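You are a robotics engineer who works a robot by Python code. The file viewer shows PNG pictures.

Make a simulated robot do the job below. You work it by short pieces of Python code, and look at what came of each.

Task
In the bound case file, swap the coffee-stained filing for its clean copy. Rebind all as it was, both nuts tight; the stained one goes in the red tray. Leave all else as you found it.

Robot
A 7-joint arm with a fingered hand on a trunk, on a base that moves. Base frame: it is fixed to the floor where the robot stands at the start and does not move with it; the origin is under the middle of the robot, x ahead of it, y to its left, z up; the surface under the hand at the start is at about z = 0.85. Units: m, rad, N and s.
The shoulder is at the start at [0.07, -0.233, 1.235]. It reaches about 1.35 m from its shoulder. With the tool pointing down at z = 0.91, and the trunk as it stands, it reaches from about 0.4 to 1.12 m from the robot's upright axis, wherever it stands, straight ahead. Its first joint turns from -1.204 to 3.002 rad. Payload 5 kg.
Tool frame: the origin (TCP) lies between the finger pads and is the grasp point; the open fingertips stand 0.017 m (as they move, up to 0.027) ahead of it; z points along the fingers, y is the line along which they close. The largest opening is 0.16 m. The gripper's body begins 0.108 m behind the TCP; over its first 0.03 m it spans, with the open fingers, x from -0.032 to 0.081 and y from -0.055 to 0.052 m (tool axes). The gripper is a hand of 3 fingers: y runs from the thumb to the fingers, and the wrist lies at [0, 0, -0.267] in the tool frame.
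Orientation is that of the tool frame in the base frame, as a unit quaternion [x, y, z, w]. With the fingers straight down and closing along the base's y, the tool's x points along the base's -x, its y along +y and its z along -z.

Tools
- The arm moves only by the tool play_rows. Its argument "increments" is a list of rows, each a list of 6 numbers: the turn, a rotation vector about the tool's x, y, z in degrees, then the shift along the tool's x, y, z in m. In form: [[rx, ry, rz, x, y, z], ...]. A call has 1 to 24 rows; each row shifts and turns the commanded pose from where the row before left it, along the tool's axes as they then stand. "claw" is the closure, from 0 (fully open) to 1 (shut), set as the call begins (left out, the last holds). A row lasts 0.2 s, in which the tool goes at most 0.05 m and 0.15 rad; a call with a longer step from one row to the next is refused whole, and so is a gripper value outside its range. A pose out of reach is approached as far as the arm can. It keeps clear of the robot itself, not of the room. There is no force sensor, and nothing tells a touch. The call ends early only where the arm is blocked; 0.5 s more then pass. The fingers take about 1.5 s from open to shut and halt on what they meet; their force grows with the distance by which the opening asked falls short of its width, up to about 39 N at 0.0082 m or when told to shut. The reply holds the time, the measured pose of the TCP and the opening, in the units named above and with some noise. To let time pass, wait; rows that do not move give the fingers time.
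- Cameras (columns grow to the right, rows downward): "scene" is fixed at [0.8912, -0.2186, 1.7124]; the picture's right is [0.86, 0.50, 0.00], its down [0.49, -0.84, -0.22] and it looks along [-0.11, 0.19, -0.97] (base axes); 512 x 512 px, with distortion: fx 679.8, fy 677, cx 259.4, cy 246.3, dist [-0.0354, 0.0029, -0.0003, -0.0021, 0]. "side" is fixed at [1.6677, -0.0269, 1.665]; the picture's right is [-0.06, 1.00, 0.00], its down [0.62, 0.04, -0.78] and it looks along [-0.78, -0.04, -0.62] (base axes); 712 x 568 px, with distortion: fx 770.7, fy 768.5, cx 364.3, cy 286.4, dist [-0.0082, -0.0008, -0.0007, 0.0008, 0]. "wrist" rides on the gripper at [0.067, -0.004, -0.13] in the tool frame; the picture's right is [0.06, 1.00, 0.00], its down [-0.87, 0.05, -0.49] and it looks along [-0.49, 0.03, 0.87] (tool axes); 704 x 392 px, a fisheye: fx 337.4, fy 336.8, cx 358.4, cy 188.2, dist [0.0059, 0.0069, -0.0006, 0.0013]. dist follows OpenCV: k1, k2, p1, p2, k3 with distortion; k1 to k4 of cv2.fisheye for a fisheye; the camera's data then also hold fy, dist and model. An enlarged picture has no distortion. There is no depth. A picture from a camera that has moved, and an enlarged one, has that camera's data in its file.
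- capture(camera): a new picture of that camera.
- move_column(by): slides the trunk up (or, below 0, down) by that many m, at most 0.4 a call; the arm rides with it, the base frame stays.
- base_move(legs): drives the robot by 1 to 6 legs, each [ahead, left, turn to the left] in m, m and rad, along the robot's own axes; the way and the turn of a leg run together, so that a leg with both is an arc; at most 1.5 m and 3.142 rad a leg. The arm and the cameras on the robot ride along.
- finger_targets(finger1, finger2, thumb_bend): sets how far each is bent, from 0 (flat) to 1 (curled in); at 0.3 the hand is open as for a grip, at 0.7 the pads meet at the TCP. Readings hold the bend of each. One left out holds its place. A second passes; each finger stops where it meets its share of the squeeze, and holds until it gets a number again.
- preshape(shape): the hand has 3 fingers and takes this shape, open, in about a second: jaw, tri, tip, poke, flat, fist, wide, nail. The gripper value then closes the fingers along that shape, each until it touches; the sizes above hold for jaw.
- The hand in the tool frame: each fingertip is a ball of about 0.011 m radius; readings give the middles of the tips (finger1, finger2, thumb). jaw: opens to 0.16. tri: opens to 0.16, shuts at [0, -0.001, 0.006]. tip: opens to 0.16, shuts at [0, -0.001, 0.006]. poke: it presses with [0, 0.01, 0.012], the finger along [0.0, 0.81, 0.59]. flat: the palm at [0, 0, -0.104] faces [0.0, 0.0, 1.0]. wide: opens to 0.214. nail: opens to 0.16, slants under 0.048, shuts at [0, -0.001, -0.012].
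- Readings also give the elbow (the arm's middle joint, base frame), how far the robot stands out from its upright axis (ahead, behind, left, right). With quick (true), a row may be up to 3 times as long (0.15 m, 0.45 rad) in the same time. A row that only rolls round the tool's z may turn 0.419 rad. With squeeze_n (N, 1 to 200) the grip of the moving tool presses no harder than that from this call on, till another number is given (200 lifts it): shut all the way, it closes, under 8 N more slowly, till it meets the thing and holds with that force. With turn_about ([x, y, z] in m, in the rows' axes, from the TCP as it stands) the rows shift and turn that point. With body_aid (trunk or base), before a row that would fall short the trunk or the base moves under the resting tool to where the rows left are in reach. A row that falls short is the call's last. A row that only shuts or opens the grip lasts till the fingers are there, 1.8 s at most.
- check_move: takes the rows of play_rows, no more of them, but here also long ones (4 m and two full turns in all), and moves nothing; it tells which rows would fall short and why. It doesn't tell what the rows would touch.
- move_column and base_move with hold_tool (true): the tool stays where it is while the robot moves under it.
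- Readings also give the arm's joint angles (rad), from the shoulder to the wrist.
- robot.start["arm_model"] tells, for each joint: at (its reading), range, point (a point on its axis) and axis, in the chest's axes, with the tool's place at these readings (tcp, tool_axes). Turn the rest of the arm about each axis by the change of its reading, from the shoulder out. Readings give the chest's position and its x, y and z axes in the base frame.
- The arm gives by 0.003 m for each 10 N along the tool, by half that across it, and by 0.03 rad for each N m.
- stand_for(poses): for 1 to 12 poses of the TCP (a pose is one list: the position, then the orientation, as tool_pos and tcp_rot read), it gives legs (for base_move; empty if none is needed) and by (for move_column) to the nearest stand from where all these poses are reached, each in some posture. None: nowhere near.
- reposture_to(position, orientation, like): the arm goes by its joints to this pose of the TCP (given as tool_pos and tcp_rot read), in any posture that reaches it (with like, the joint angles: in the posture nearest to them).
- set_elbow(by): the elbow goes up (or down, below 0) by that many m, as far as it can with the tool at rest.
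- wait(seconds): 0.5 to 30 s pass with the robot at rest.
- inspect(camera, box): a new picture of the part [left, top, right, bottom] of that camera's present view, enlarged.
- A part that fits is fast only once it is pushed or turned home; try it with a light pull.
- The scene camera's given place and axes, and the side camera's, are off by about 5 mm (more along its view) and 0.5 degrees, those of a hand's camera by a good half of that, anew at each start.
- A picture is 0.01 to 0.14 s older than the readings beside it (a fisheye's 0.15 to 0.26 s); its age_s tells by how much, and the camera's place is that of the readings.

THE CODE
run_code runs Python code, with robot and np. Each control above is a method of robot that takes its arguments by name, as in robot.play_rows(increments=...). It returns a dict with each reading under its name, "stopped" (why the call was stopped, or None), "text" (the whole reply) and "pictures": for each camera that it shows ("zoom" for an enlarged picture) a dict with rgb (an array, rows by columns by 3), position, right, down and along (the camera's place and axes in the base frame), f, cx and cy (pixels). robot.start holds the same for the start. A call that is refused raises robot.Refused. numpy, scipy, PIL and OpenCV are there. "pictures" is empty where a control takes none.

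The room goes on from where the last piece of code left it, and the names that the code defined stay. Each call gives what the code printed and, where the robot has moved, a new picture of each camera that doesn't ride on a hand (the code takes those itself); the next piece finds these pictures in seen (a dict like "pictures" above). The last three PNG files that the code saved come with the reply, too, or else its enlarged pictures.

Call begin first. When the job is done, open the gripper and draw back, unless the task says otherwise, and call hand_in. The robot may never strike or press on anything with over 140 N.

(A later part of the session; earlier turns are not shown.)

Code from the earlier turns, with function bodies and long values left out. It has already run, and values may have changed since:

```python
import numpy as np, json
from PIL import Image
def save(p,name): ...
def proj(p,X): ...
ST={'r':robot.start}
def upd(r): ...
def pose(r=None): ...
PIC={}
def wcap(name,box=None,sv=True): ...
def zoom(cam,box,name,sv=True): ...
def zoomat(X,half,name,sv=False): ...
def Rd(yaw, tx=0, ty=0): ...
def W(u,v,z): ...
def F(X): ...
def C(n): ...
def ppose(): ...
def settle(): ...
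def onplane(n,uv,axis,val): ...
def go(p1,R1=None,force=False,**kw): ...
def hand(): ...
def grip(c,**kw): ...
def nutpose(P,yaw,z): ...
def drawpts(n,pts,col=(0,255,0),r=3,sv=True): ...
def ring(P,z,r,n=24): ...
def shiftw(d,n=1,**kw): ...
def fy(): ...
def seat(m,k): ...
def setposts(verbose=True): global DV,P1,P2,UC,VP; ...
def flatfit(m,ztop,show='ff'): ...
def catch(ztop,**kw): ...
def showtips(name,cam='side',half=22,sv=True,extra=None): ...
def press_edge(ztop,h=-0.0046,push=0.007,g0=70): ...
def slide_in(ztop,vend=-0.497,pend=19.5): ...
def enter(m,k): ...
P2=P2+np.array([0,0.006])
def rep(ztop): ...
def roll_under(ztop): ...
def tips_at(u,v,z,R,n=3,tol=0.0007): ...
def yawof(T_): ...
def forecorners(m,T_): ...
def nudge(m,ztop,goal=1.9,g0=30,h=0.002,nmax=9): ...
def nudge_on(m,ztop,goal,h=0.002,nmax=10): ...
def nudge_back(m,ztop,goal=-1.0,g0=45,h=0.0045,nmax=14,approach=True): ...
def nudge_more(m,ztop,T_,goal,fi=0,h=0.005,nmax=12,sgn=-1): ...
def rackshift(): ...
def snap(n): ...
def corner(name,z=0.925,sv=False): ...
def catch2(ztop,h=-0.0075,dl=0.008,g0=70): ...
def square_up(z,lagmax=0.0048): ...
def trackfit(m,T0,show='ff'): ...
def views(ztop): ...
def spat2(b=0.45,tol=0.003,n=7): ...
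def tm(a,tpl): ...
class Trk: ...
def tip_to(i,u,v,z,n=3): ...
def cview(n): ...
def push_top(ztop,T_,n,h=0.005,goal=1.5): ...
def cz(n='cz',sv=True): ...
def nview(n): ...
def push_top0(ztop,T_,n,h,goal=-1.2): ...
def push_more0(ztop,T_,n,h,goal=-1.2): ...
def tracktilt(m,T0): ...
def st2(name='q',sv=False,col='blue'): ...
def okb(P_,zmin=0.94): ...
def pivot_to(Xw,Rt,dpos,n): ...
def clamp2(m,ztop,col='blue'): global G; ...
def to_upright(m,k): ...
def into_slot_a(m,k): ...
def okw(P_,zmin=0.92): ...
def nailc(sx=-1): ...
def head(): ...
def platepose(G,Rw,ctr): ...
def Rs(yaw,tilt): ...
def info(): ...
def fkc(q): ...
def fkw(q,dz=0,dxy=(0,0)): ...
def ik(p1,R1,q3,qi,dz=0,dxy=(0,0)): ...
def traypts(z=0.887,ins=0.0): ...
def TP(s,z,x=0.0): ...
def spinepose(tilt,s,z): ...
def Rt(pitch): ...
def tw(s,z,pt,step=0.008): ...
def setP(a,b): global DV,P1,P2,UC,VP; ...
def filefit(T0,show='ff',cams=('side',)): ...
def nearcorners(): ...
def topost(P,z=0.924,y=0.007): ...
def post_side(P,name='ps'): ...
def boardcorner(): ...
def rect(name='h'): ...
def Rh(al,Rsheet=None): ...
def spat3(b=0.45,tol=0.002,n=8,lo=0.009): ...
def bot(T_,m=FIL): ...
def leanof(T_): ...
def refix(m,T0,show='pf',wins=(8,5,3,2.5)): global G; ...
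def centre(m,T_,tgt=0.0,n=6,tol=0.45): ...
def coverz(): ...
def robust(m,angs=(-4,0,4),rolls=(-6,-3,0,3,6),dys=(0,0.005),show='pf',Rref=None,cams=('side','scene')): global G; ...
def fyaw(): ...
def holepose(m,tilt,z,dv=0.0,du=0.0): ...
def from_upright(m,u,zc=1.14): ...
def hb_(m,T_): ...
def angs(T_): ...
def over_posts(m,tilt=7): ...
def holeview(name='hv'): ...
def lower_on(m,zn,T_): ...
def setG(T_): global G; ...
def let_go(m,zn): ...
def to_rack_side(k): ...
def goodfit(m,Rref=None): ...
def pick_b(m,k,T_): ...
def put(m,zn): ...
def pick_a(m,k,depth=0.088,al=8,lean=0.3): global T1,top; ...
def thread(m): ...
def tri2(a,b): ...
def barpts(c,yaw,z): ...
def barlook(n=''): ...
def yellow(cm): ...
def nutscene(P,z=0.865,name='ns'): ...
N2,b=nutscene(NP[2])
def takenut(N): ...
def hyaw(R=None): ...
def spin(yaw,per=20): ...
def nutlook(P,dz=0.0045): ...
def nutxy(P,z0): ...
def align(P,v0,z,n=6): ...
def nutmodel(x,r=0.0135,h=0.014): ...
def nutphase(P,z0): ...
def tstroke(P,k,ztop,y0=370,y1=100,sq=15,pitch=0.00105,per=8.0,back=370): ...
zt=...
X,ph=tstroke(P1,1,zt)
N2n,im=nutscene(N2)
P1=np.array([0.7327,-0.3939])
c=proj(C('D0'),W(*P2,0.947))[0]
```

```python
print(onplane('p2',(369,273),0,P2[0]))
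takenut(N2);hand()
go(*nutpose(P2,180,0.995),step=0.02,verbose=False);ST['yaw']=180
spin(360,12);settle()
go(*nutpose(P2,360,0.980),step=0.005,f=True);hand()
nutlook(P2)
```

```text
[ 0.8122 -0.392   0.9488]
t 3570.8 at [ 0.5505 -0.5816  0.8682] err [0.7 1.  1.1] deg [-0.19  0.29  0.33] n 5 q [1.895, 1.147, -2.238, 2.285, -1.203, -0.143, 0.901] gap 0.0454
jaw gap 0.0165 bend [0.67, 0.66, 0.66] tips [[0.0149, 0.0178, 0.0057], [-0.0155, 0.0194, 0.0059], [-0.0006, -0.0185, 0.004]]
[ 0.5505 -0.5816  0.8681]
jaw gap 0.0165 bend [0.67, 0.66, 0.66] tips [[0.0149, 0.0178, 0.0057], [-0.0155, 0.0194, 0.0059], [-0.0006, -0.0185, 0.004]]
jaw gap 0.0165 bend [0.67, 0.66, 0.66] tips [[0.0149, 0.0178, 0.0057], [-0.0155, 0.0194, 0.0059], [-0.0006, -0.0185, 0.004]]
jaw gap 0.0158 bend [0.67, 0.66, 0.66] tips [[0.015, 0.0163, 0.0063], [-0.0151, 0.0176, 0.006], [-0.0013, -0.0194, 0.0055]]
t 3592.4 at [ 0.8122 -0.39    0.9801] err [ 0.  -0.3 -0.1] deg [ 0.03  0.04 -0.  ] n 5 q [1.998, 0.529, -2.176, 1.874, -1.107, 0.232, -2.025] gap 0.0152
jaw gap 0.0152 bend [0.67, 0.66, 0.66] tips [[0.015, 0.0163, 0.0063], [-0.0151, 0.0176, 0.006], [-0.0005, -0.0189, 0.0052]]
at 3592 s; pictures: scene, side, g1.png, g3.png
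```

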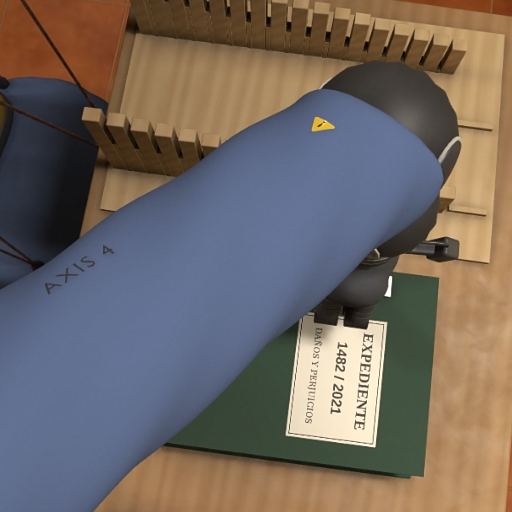

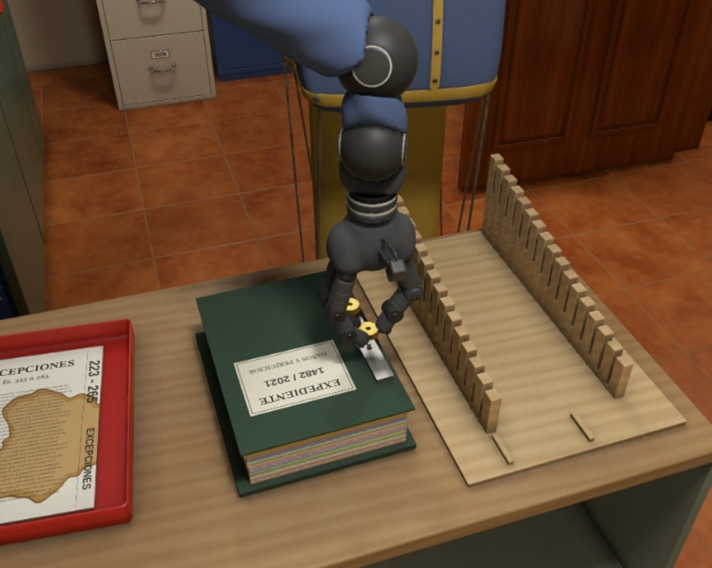

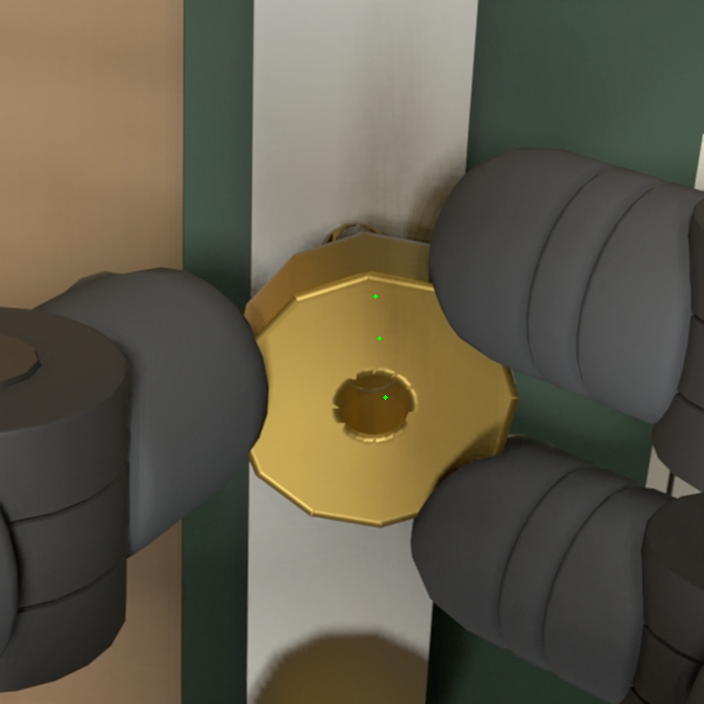

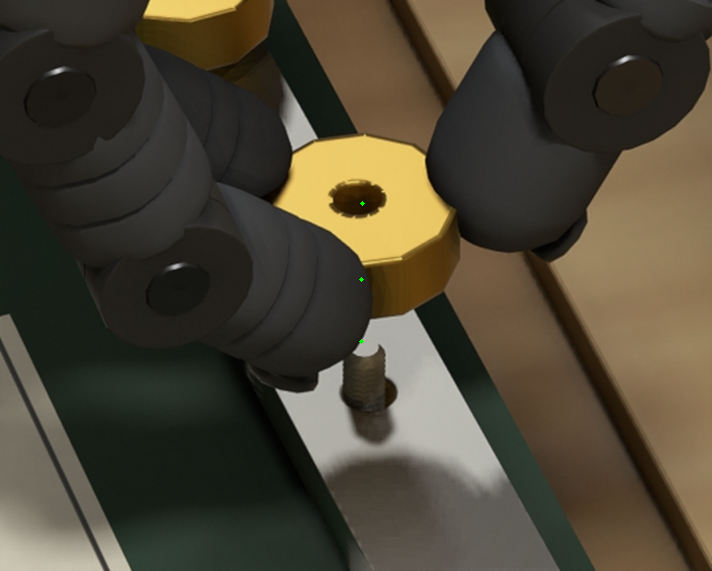

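```python
X=align(P2,-0.3920,0.9655);hand();nutlook(P2)
```

```text
nut top [-0.3931  0.9763] [43. 68.] tool [ 0.8122 -0.39    0.9801] gap 0.0152
   nut top [-0.3929  0.9678] [43. 67.] tool [ 0.8117 -0.3892  0.9723] gap 0.0152
   nut top [-0.392   0.9646] [43. 67.] tool [ 0.814  -0.389   0.9695] gap 0.0152
jaw gap 0.0152 bend [0.67, 0.66, 0.66] tips [[0.015, 0.0163, 0.0063], [-0.0151, 0.0176, 0.006], [-0.0005, -0.0189, 0.0052]]
at 3595 s; pictures: scene, side, g1.png, g3.png
```

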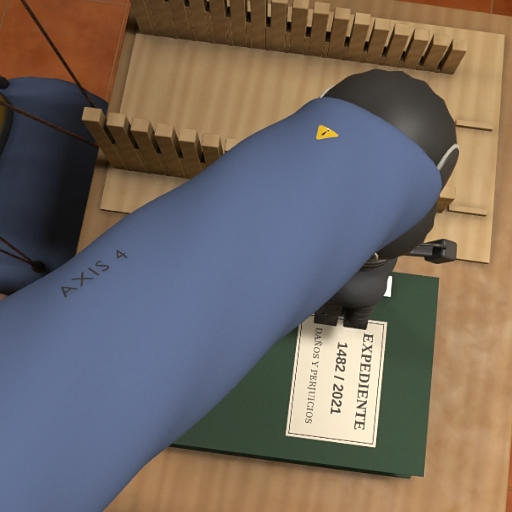

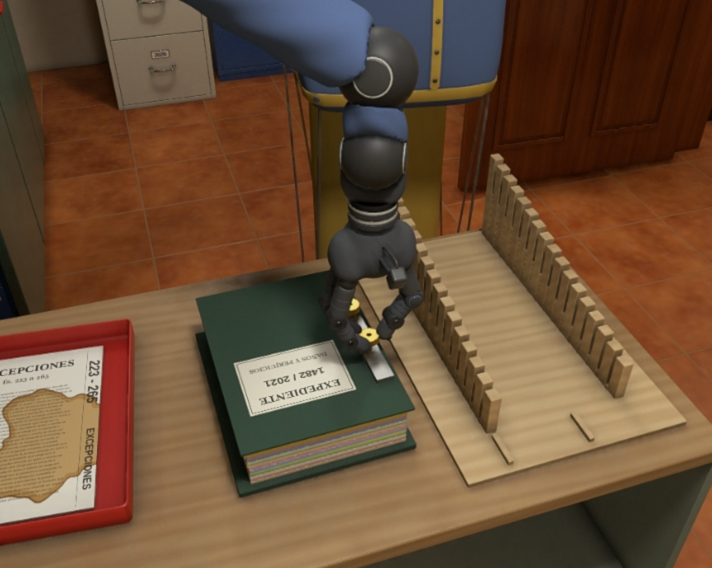

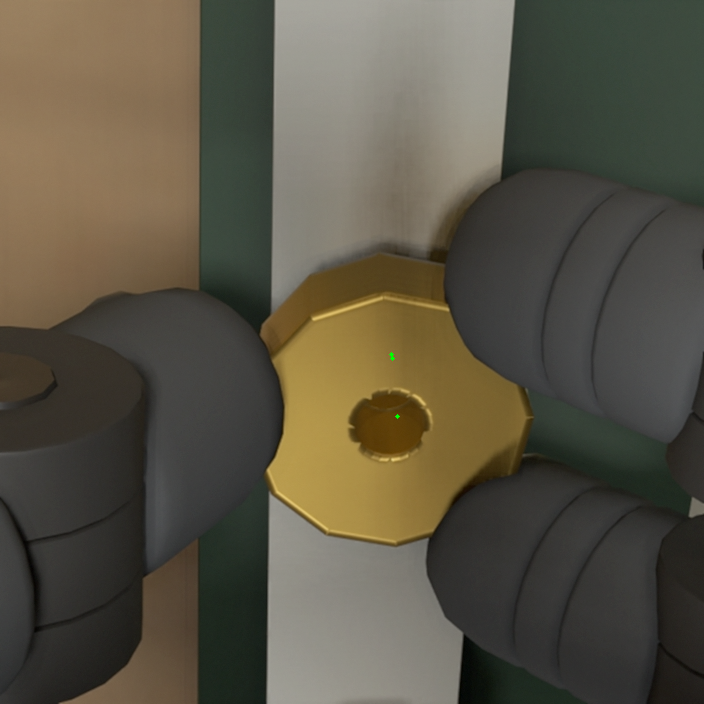

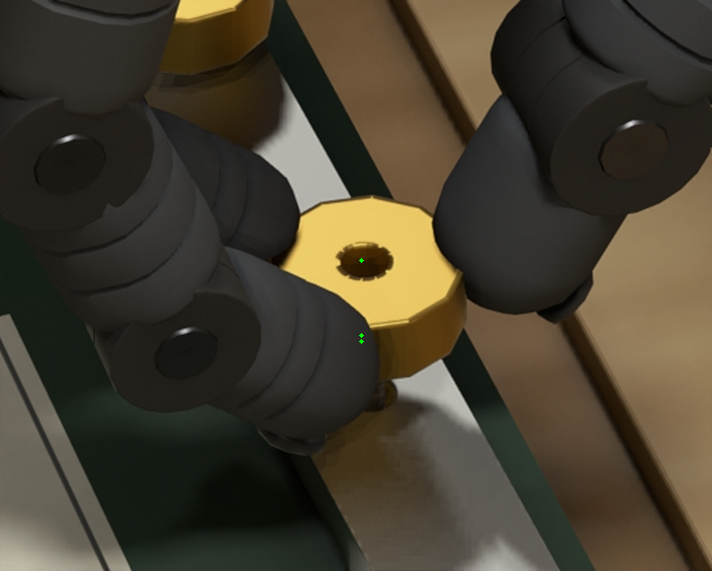

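```python
for d in [[-0.001,0,-0.0012],[-0.0003,0,-0.0015],[0,0,-0.0015]]:
    shiftw(d,1); X=nutxy(P2,0.962)
nutlook(P2)
```

```text
nut top [-0.3929  0.9641] [43. 67.] tool [ 0.8128 -0.3886  0.9676] gap 0.0152
   nut top [-0.3931  0.964 ] [42. 67.] tool [ 0.8128 -0.3888  0.9674] gap 0.0152
   nut top [-0.3931  0.9632] [41. 67.] tool [ 0.8122 -0.3893  0.9668] gap 0.0149
at 3598 s; pictures: scene, side, g1.png, g3.png
```

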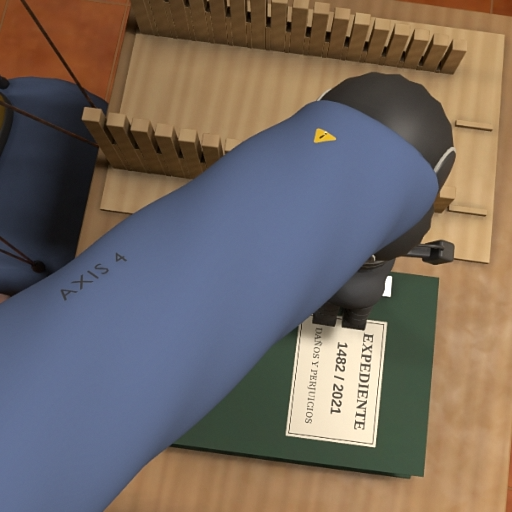

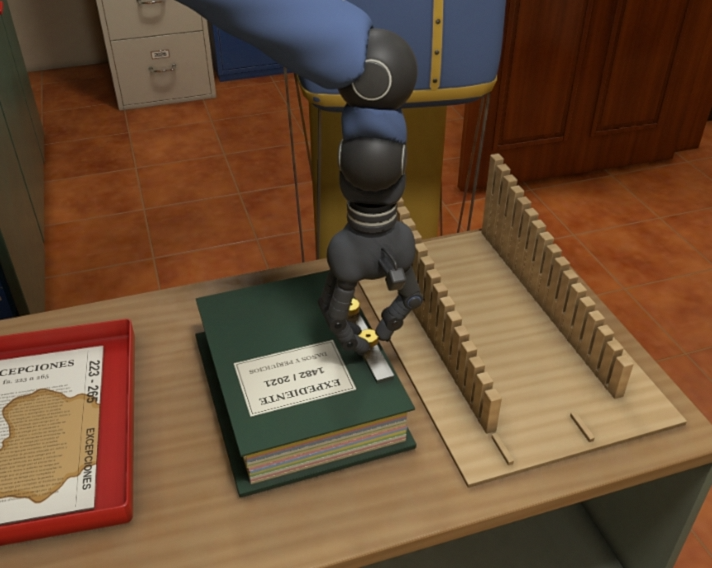

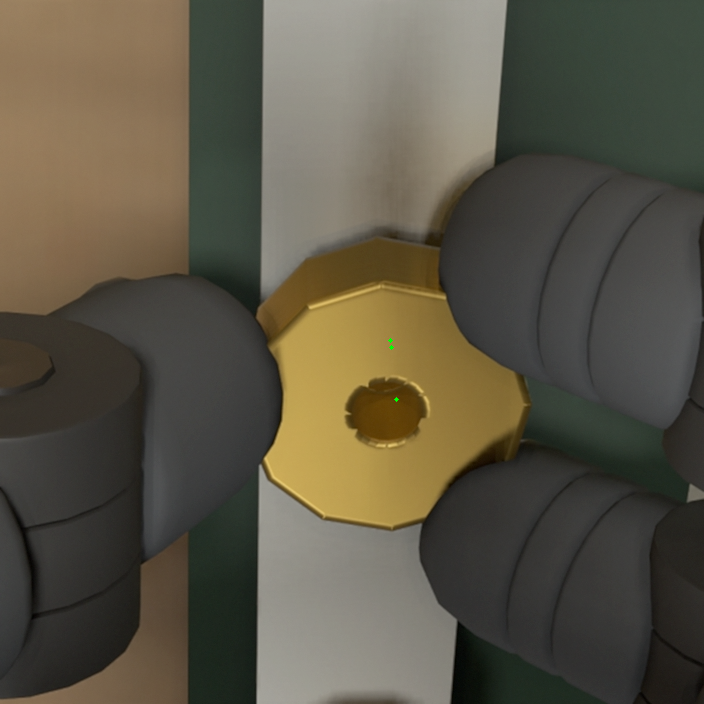

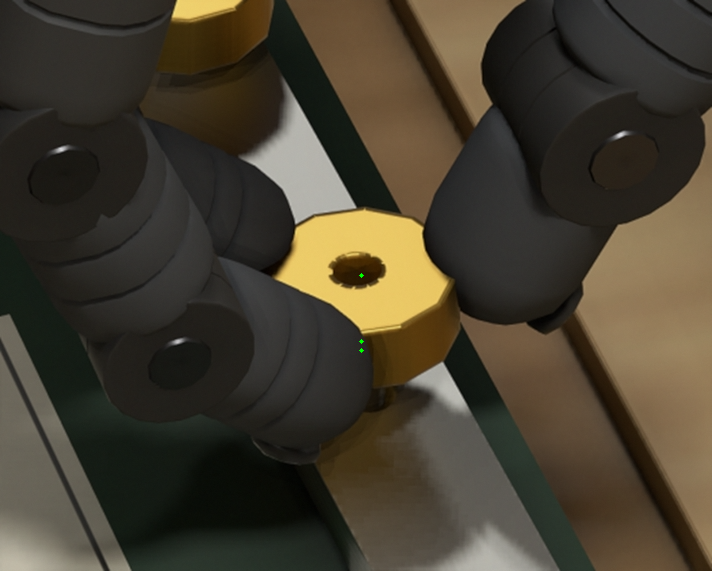

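```python
for d in [[0,0.0007,0.0002],[0,0.0006,0],[0,0.0005,0]]:
    shiftw(d,1); X=nutxy(P2,0.962)
    if X[2]<0.9615 or X[1]>-0.3920: break
nutlook(P2)
```

```text
nut top [-0.392   0.9587] [44. 67.] tool [ 0.8135 -0.3887  0.9657] gap 0.0139
at 3599 s; pictures: scene, side, g1.png, g3.png
```

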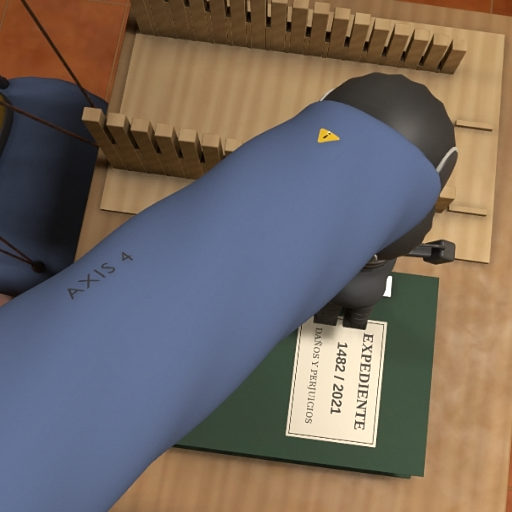

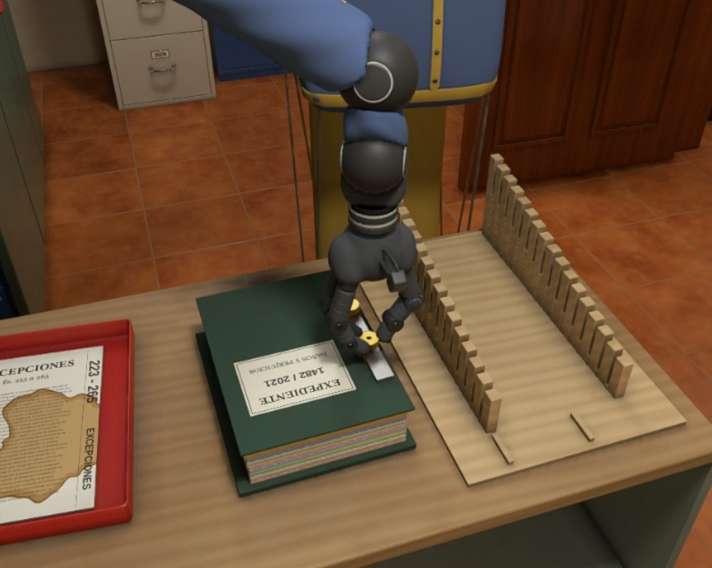

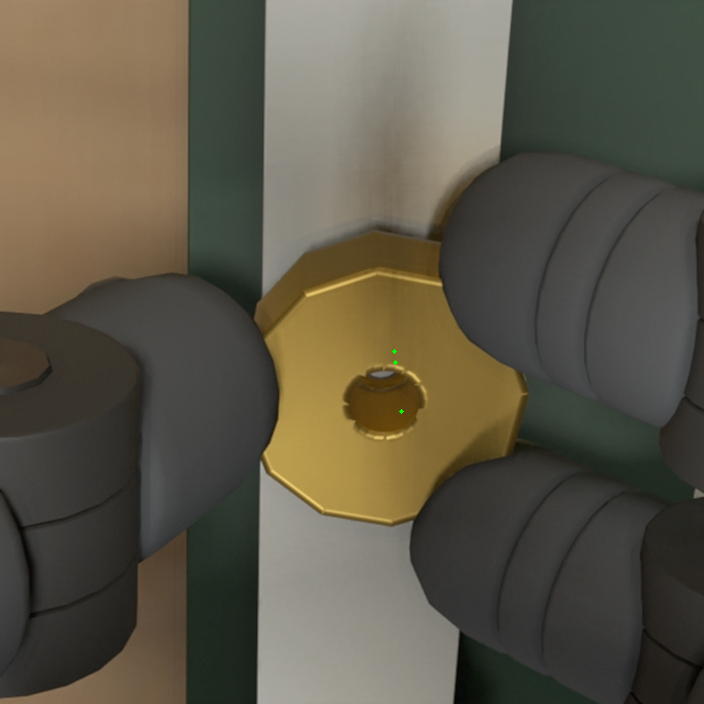

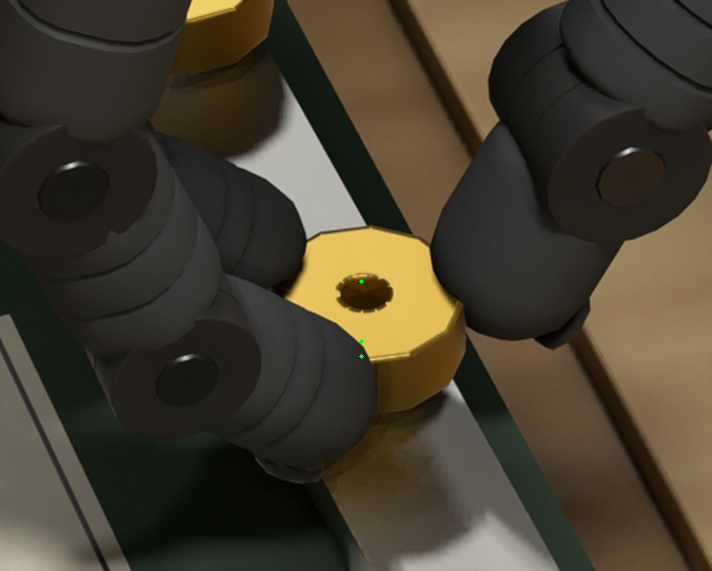

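```python
grip(0.72);X,ph=nutphase(P2,0.9587);zt=X[2]
for i in range(3):
    X,ph=tstroke(P2,2,zt,y0=365,y1=95+5*(i==0),back=365)
    if X is None or abs(zt-X[2]-0.00075)>0.0004:break
    zt=X[2]
save(PIC['nz'],'nz.png');info()
```

```text
jaw gap 0.0436 bend [0.59, 0.59, 0.59] tips [[0.0142, 0.0333, 0.0056], [-0.0146, 0.0332, 0.0063], [0.0003, -0.0338, 0.005]]
nut top [ 0.8122 -0.3919  0.9585] [41.3 65.4]
   phase 7.7 amp 0.18 mm r 13.0
turned 265.0 gap 0.0162 0.0146 axis [ 0.8127 -0.3931  0.9615] yaw 100.0 None
nut top [ 0.8122 -0.392   0.9579] [40.9 66.5]
   phase 16.4 amp 0.18 mm r 13.0
turned 535.0 gap 0.0149 0.0136 axis [ 0.8112 -0.3974  0.9606] yaw 94.4 None
no hole
tool [ 0.8102 -0.3992  0.9589] q [2.119, 0.422, -2.431, 1.892, -0.862, 0.283, -2.04] elbow [ 0.5506 -0.6253  1.5786] gap 0.0503
at 3644 s; pictures: scene, side, nz.png
```

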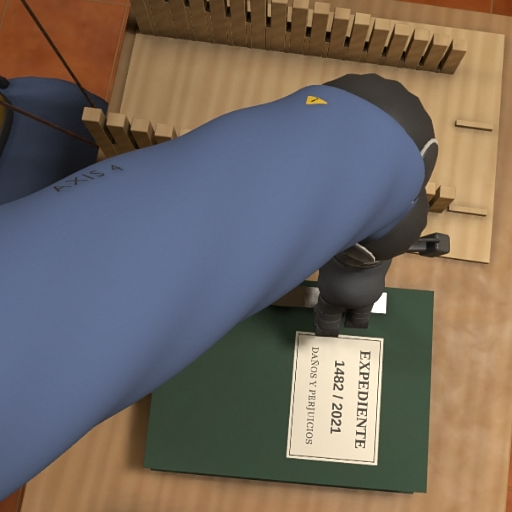

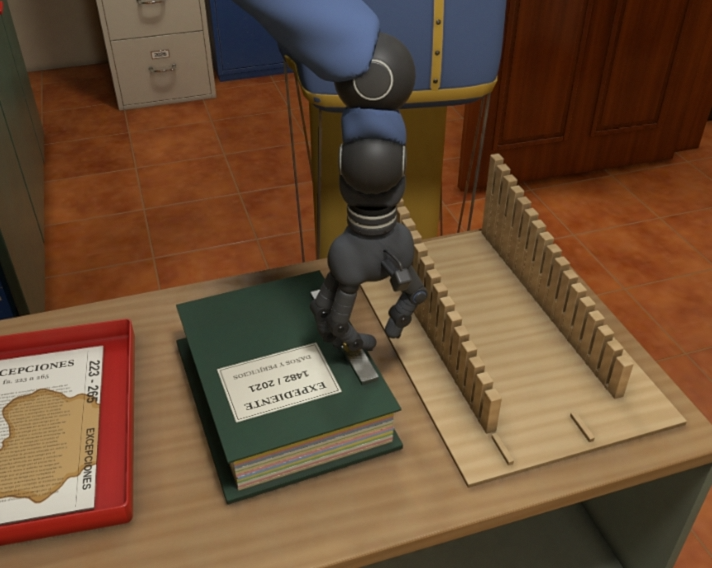

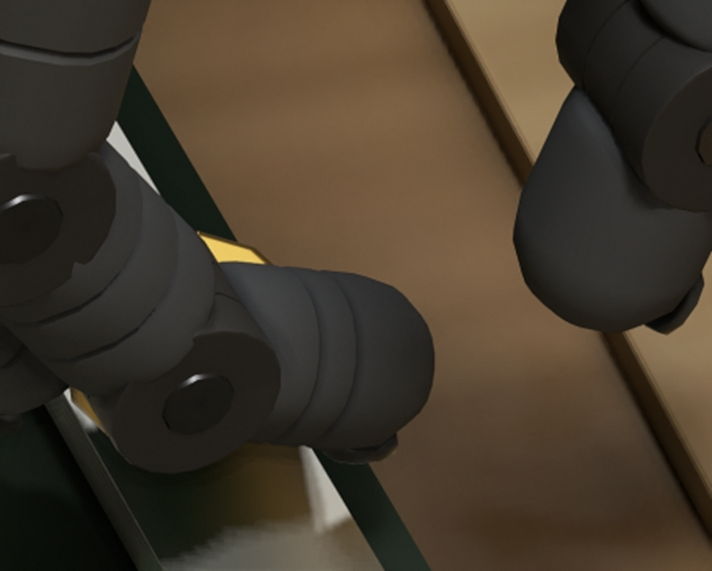

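```python
hand();print(ST['r']['text']);print(hyaw())
wcap('wf',[0,0,704,392],True)
zoom('side',[300,280,420,390],'g3')
zoom('scene',[230,230,410,380],'g2')
```

```text
jaw gap 0.0503 bend [0.53, 0.6, 0.59] tips [[0.0149, 0.0448, 0.007], [-0.015, 0.0312, 0.0063], [-0.0004, -0.034, 0.0047]]
t: 3643.4
tool_pos: [0.9004, -0.0715, 0.9589]
tcp_rot: [0.973, 0.229, 0.001, 0.005]
finger_gap: 0.0503
shape: jaw
bend: [0.53, 0.6, 0.59]
fingertips: [[0.0149, 0.0448, 0.007], [-0.015, 0.0312, 0.0063], [-0.0004, -0.034, 0.0047]]
joint angles: [2.119, 0.422, -2.431, 1.892, -0.862, 0.283, -2.04]
elbow: [0.7427, -0.3775, 1.5786]
trunk travel left (down, up): [-0.721, 0.219]
robot x, y, heading: [0.1355, -0.058, 0.203]
stands out: [0.834, 0.28, 0.28, 0.544]
chest position: [0.1451, -0.0631, 1.3305]
chest axes: [[0.9788, 0.2046, -0.0056], [-0.2045, 0.9788, 0.0054], [0.0066, -0.0042, 1.0]]
5.558525457853575
at 3645 s; pictures: wf.png, g3.png, g2.png
```

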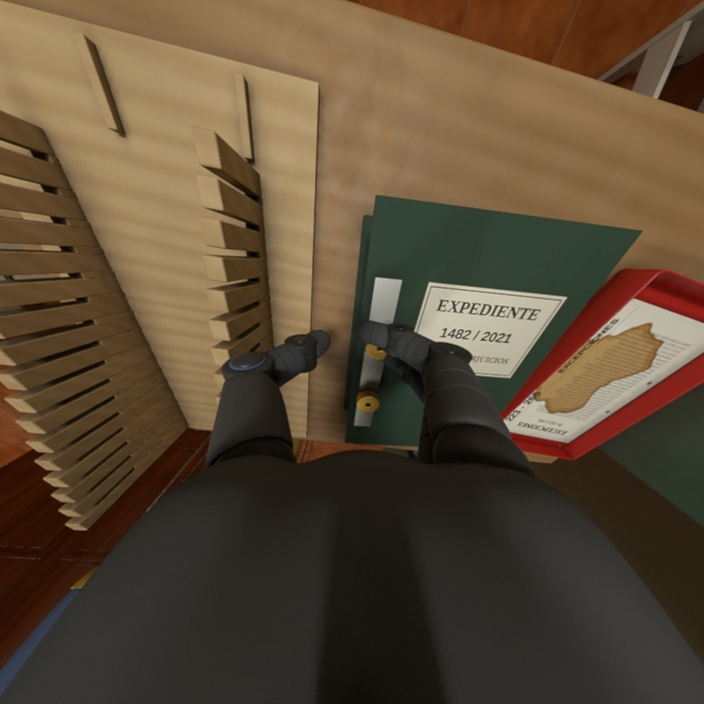

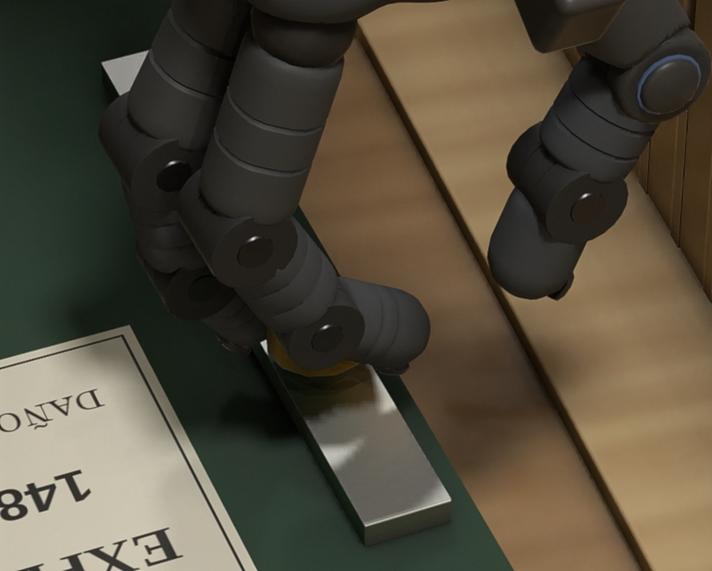

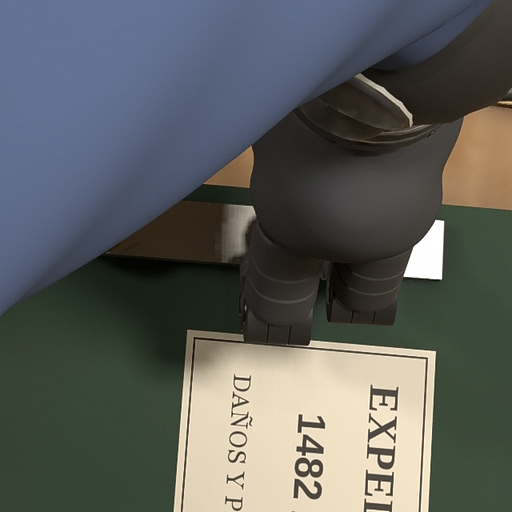

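```python
p,R=ppose();zoomat(p+R@[0,0.012,0.008],60,'g1',False)
a=np.asarray(C('g1')['rgb']);Image.fromarray(((a/255.)**0.65*255).astype(np.uint8)).save('g1.png')
c=proj(C('D0'),W(0.812,-0.408,0.955))[0];zoom('side',[c[0]-36,c[1]-29,c[0]+36,c[1]+29],'g3',False)
a=np.asarray(C('g3')['rgb']);Image.fromarray(((a/255.)**0.65*255).astype(np.uint8)).save('g3.png')
```

```text
at 3645 s; pictures: g1.png, g3.png
```

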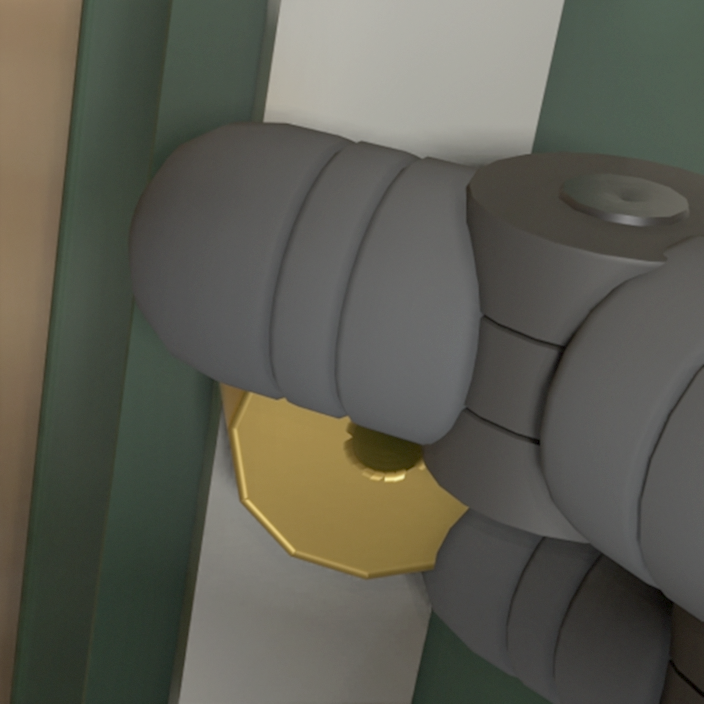

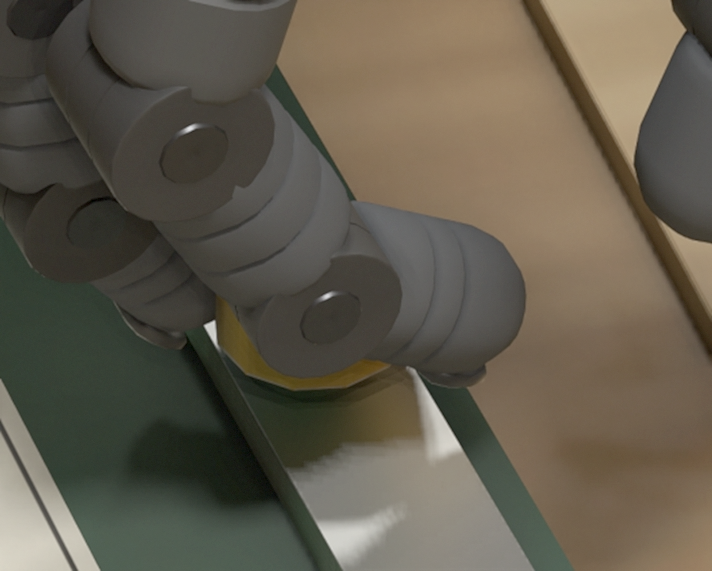

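```python
for i in range(3):
    shiftw([0,0,0.004],3);hand();print(F(pose()[0]))
    if i in(0,2):
        c=proj(C('D0'),W(0.812,-0.408,0.96))[0];zoom('side',[c[0]-45,c[1]-40,c[0]+45,c[1]+32],'k%d'%i)
p,R=ppose();zoomat(p+R@[0,0.012,0.008],70,'g1',True)
```

```text
jaw gap 0.0451 bend [0.69, 0.54, 0.59] tips [[0.0149, 0.0153, 0.0007], [-0.0146, 0.0424, 0.0079], [-0.0004, -0.034, 0.0047]]
[ 0.8119 -0.3875  0.9647]
jaw gap 0.0438 bend [0.7, 0.55, 0.59] tips [[0.0149, 0.0153, 0.0007], [-0.015, 0.0409, 0.0073], [-0.0004, -0.034, 0.0047]]
[ 0.8111 -0.3871  0.9642]
jaw gap 0.0438 bend [0.69, 0.54, 0.59] tips [[0.0146, 0.0147, 0.0023], [-0.015, 0.0409, 0.0073], [-0.0004, -0.034, 0.0047]]
[ 0.8111 -0.387   0.9646]
at 3649 s; pictures: scene, side, k0.png, k2.png, g1.png
```

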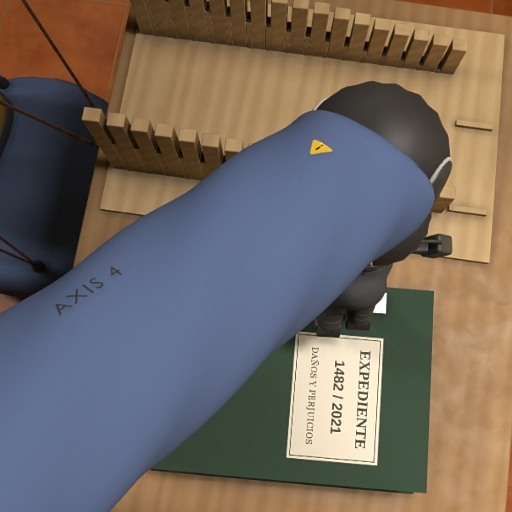

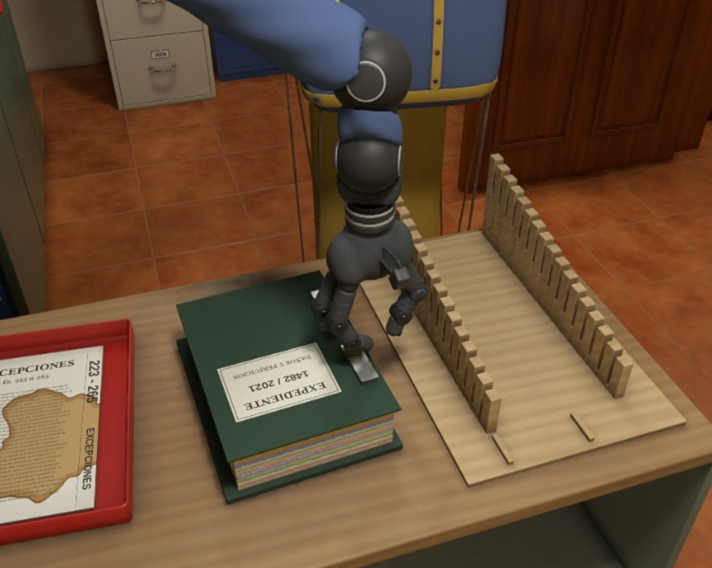

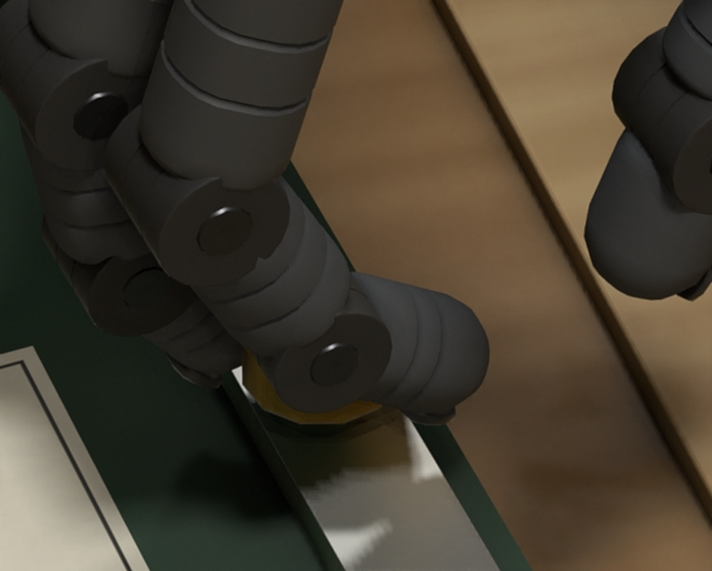

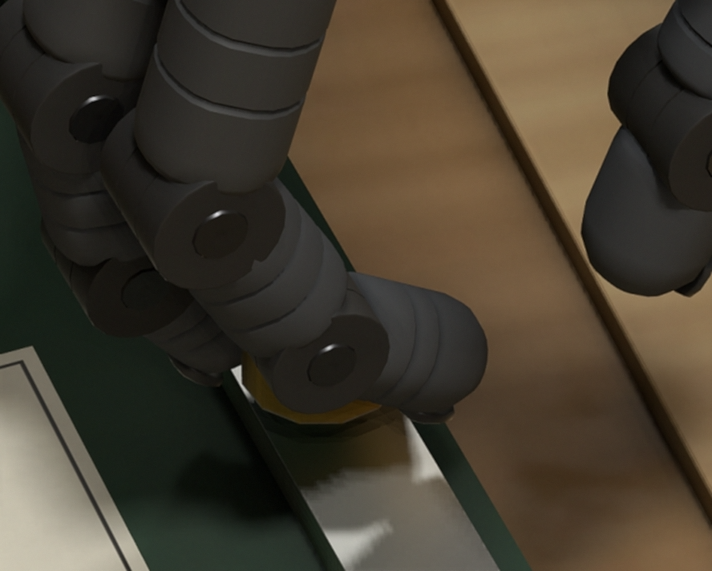

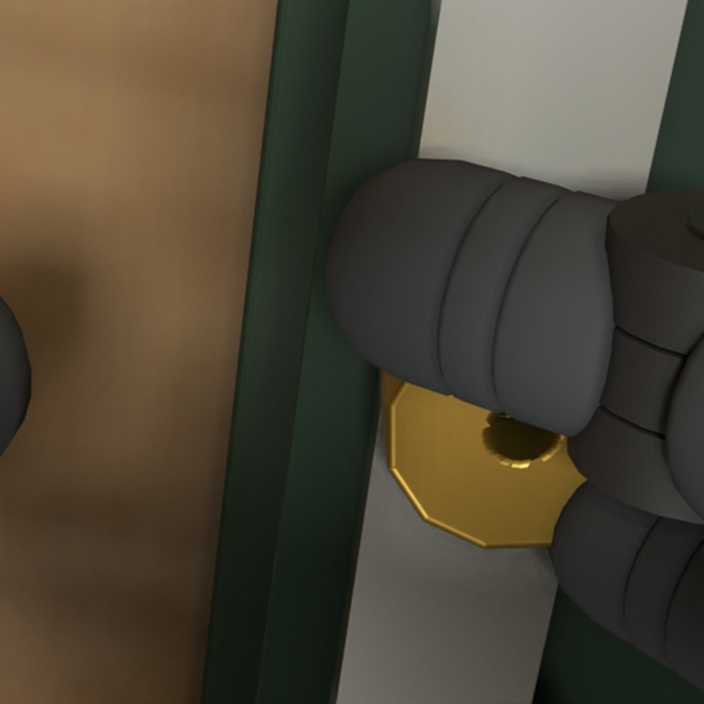

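```python
print(ST['r']['stopped']);print(ST['r']['text'])
r=settle();print(r['text'])
```

```text
None
t: 3649.2
tool_pos: [0.8967, -0.0598, 0.9646]
tcp_rot: [0.972, 0.236, 0.0, -0.01]
finger_gap: 0.0438
shape: jaw
bend: [0.69, 0.54, 0.59]
fingertips: [[0.0146, 0.0147, 0.0023], [-0.015, 0.0409, 0.0073], [-0.0004, -0.034, 0.0047]]
joint angles: [1.979, 0.541, -2.178, 1.881, -1.082, 0.216, -2.124]
elbow: [0.7596, -0.4364, 1.5058]
trunk travel left (down, up): [-0.721, 0.219]
robot x, y, heading: [0.1355, -0.0579, 0.203]
stands out: [0.832, 0.28, 0.28, 0.595]
chest position: [0.1445, -0.0597, 1.3317]
chest axes: [[0.9788, 0.2049, -0.0062], [-0.2049, 0.9788, 0.0027], [0.0066, -0.0014, 1.0]]
t: 3649.7
tool_pos: [0.8967, -0.0598, 0.9646]
tcp_rot: [0.972, 0.236, 0.0, -0.01]
finger_gap: 0.0438
shape: jaw
bend: [0.69, 0.54, 0.59]
fingertips: [[0.0146, 0.0147, 0.0023], [-0.015, 0.0409, 0.0073], [-0.0004, -0.034, 0.0047]]
joint angles: [1.977, 0.541, -2.178, 1.881, -1.082, 0.216, -2.124]
elbow: [0.7596, -0.4364, 1.5058]
trunk travel left (down, up): [-0.721, 0.219]
robot x, y, heading: [0.1355, -0.0579, 0.203]
stands out: [0.832, 0.28, 0.28, 0.595]
chest position: [0.1445, -0.0597, 1.3317]
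chest axes: [[0.9788, 0.205, -0.0062], [-0.2049, 0.9788, 0.0027], [0.0066, -0.0014, 1.0]]
at 3650 s; pictures: scene, side
```

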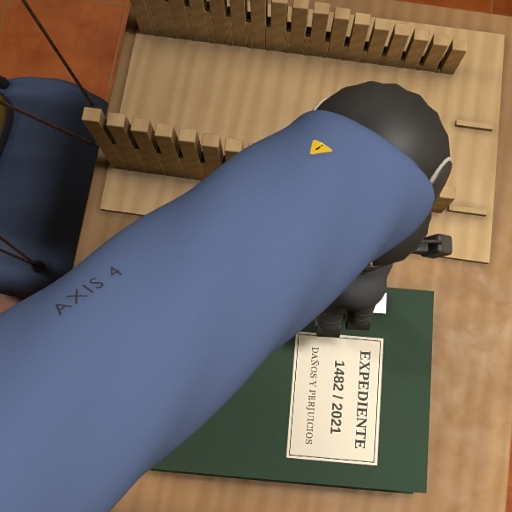

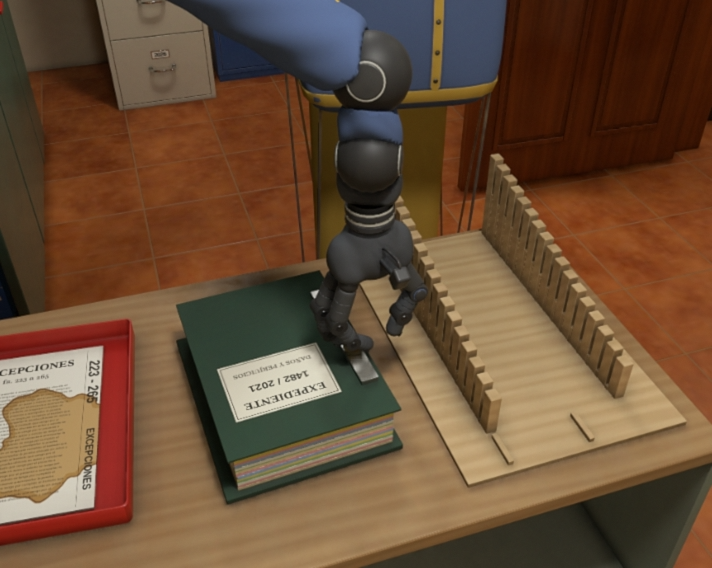

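```python
p,R=ppose()
for z in [0.957,0.958]: print(onplane('g1',(522,440),2,z))
for t in ST['r']['fingertips']: print(F(p+R@np.array(t)))
print(robot.check_move(increments=[[0,0,0,0,0,-0.004]]*3)['text'])
print(np.round(np.degrees(F(R[:,2])),2),hyaw())
zoom('side',[200,250,440,450],'g3')
```

```text
[ 0.8069 -0.4155  0.957 ]
[ 0.8074 -0.4153  0.958 ]
[ 0.8271 -0.4001  0.9621]
[ 0.8002 -0.429   0.9564]
[ 0.8074 -0.3531  0.9606]
every row is in reach
fingertips at the last pose, as now bent (base frame): [[0.917, -0.071, 0.981], [0.902, -0.108, 0.975], [0.882, -0.034, 0.978]]
[  0.11   1.14 -57.28] 5.68150231212851
at 3650 s; pictures: scene, side, g3.png
```

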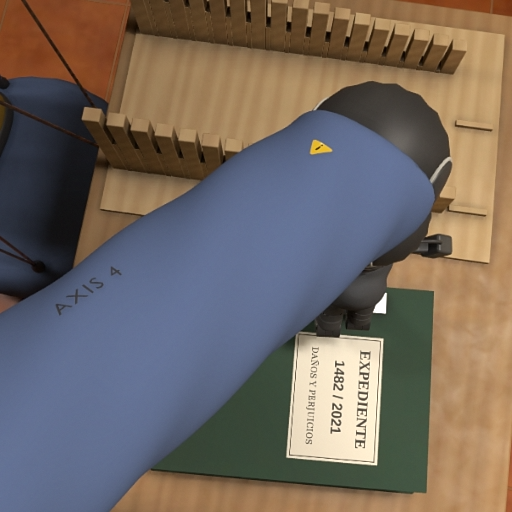

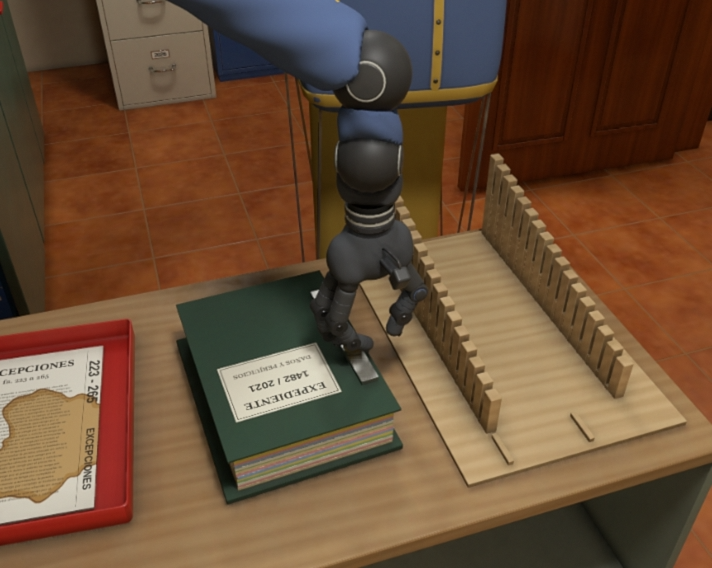

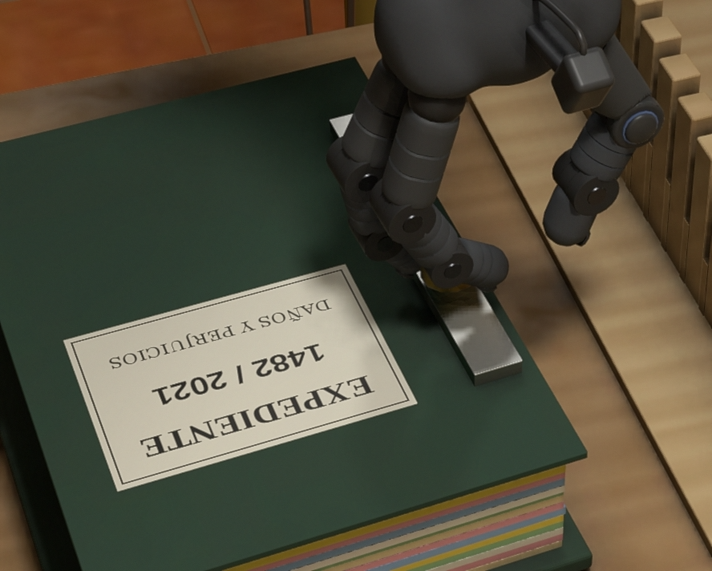

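```python
shiftw([0,0,-0.004],2);print(F(pose()[0]));hand()
r=upd(robot.finger_targets(finger2=0.42));print(r['stopped']);settle();hand();print(F(pose()[0]))
p,R=ppose();zoomat(p+R@[0,0.02,0.008],80,'g1',True)
c=proj(C('D0'),W(0.812,-0.408,0.96))[0];zoom('side',[c[0]-45,c[1]-40,c[0]+45,c[1]+32],'k0')
```

```text
[ 0.8111 -0.3871  0.9643]
jaw gap 0.0437 bend [0.69, 0.54, 0.59] tips [[0.0149, 0.0154, 0.001], [-0.015, 0.0409, 0.0073], [-0.0004, -0.034, 0.0047]]
None
fingers gap 0.0741 bend [0.48, 0.42, 0.59] tips [[0.0156, 0.0528, 0.008], [-0.015, 0.0659, 0.0062], [-0.0004, -0.034, 0.0047]]
[ 0.8104 -0.392   0.9665]
at 3653 s; pictures: scene, side, g1.png, k0.png
```

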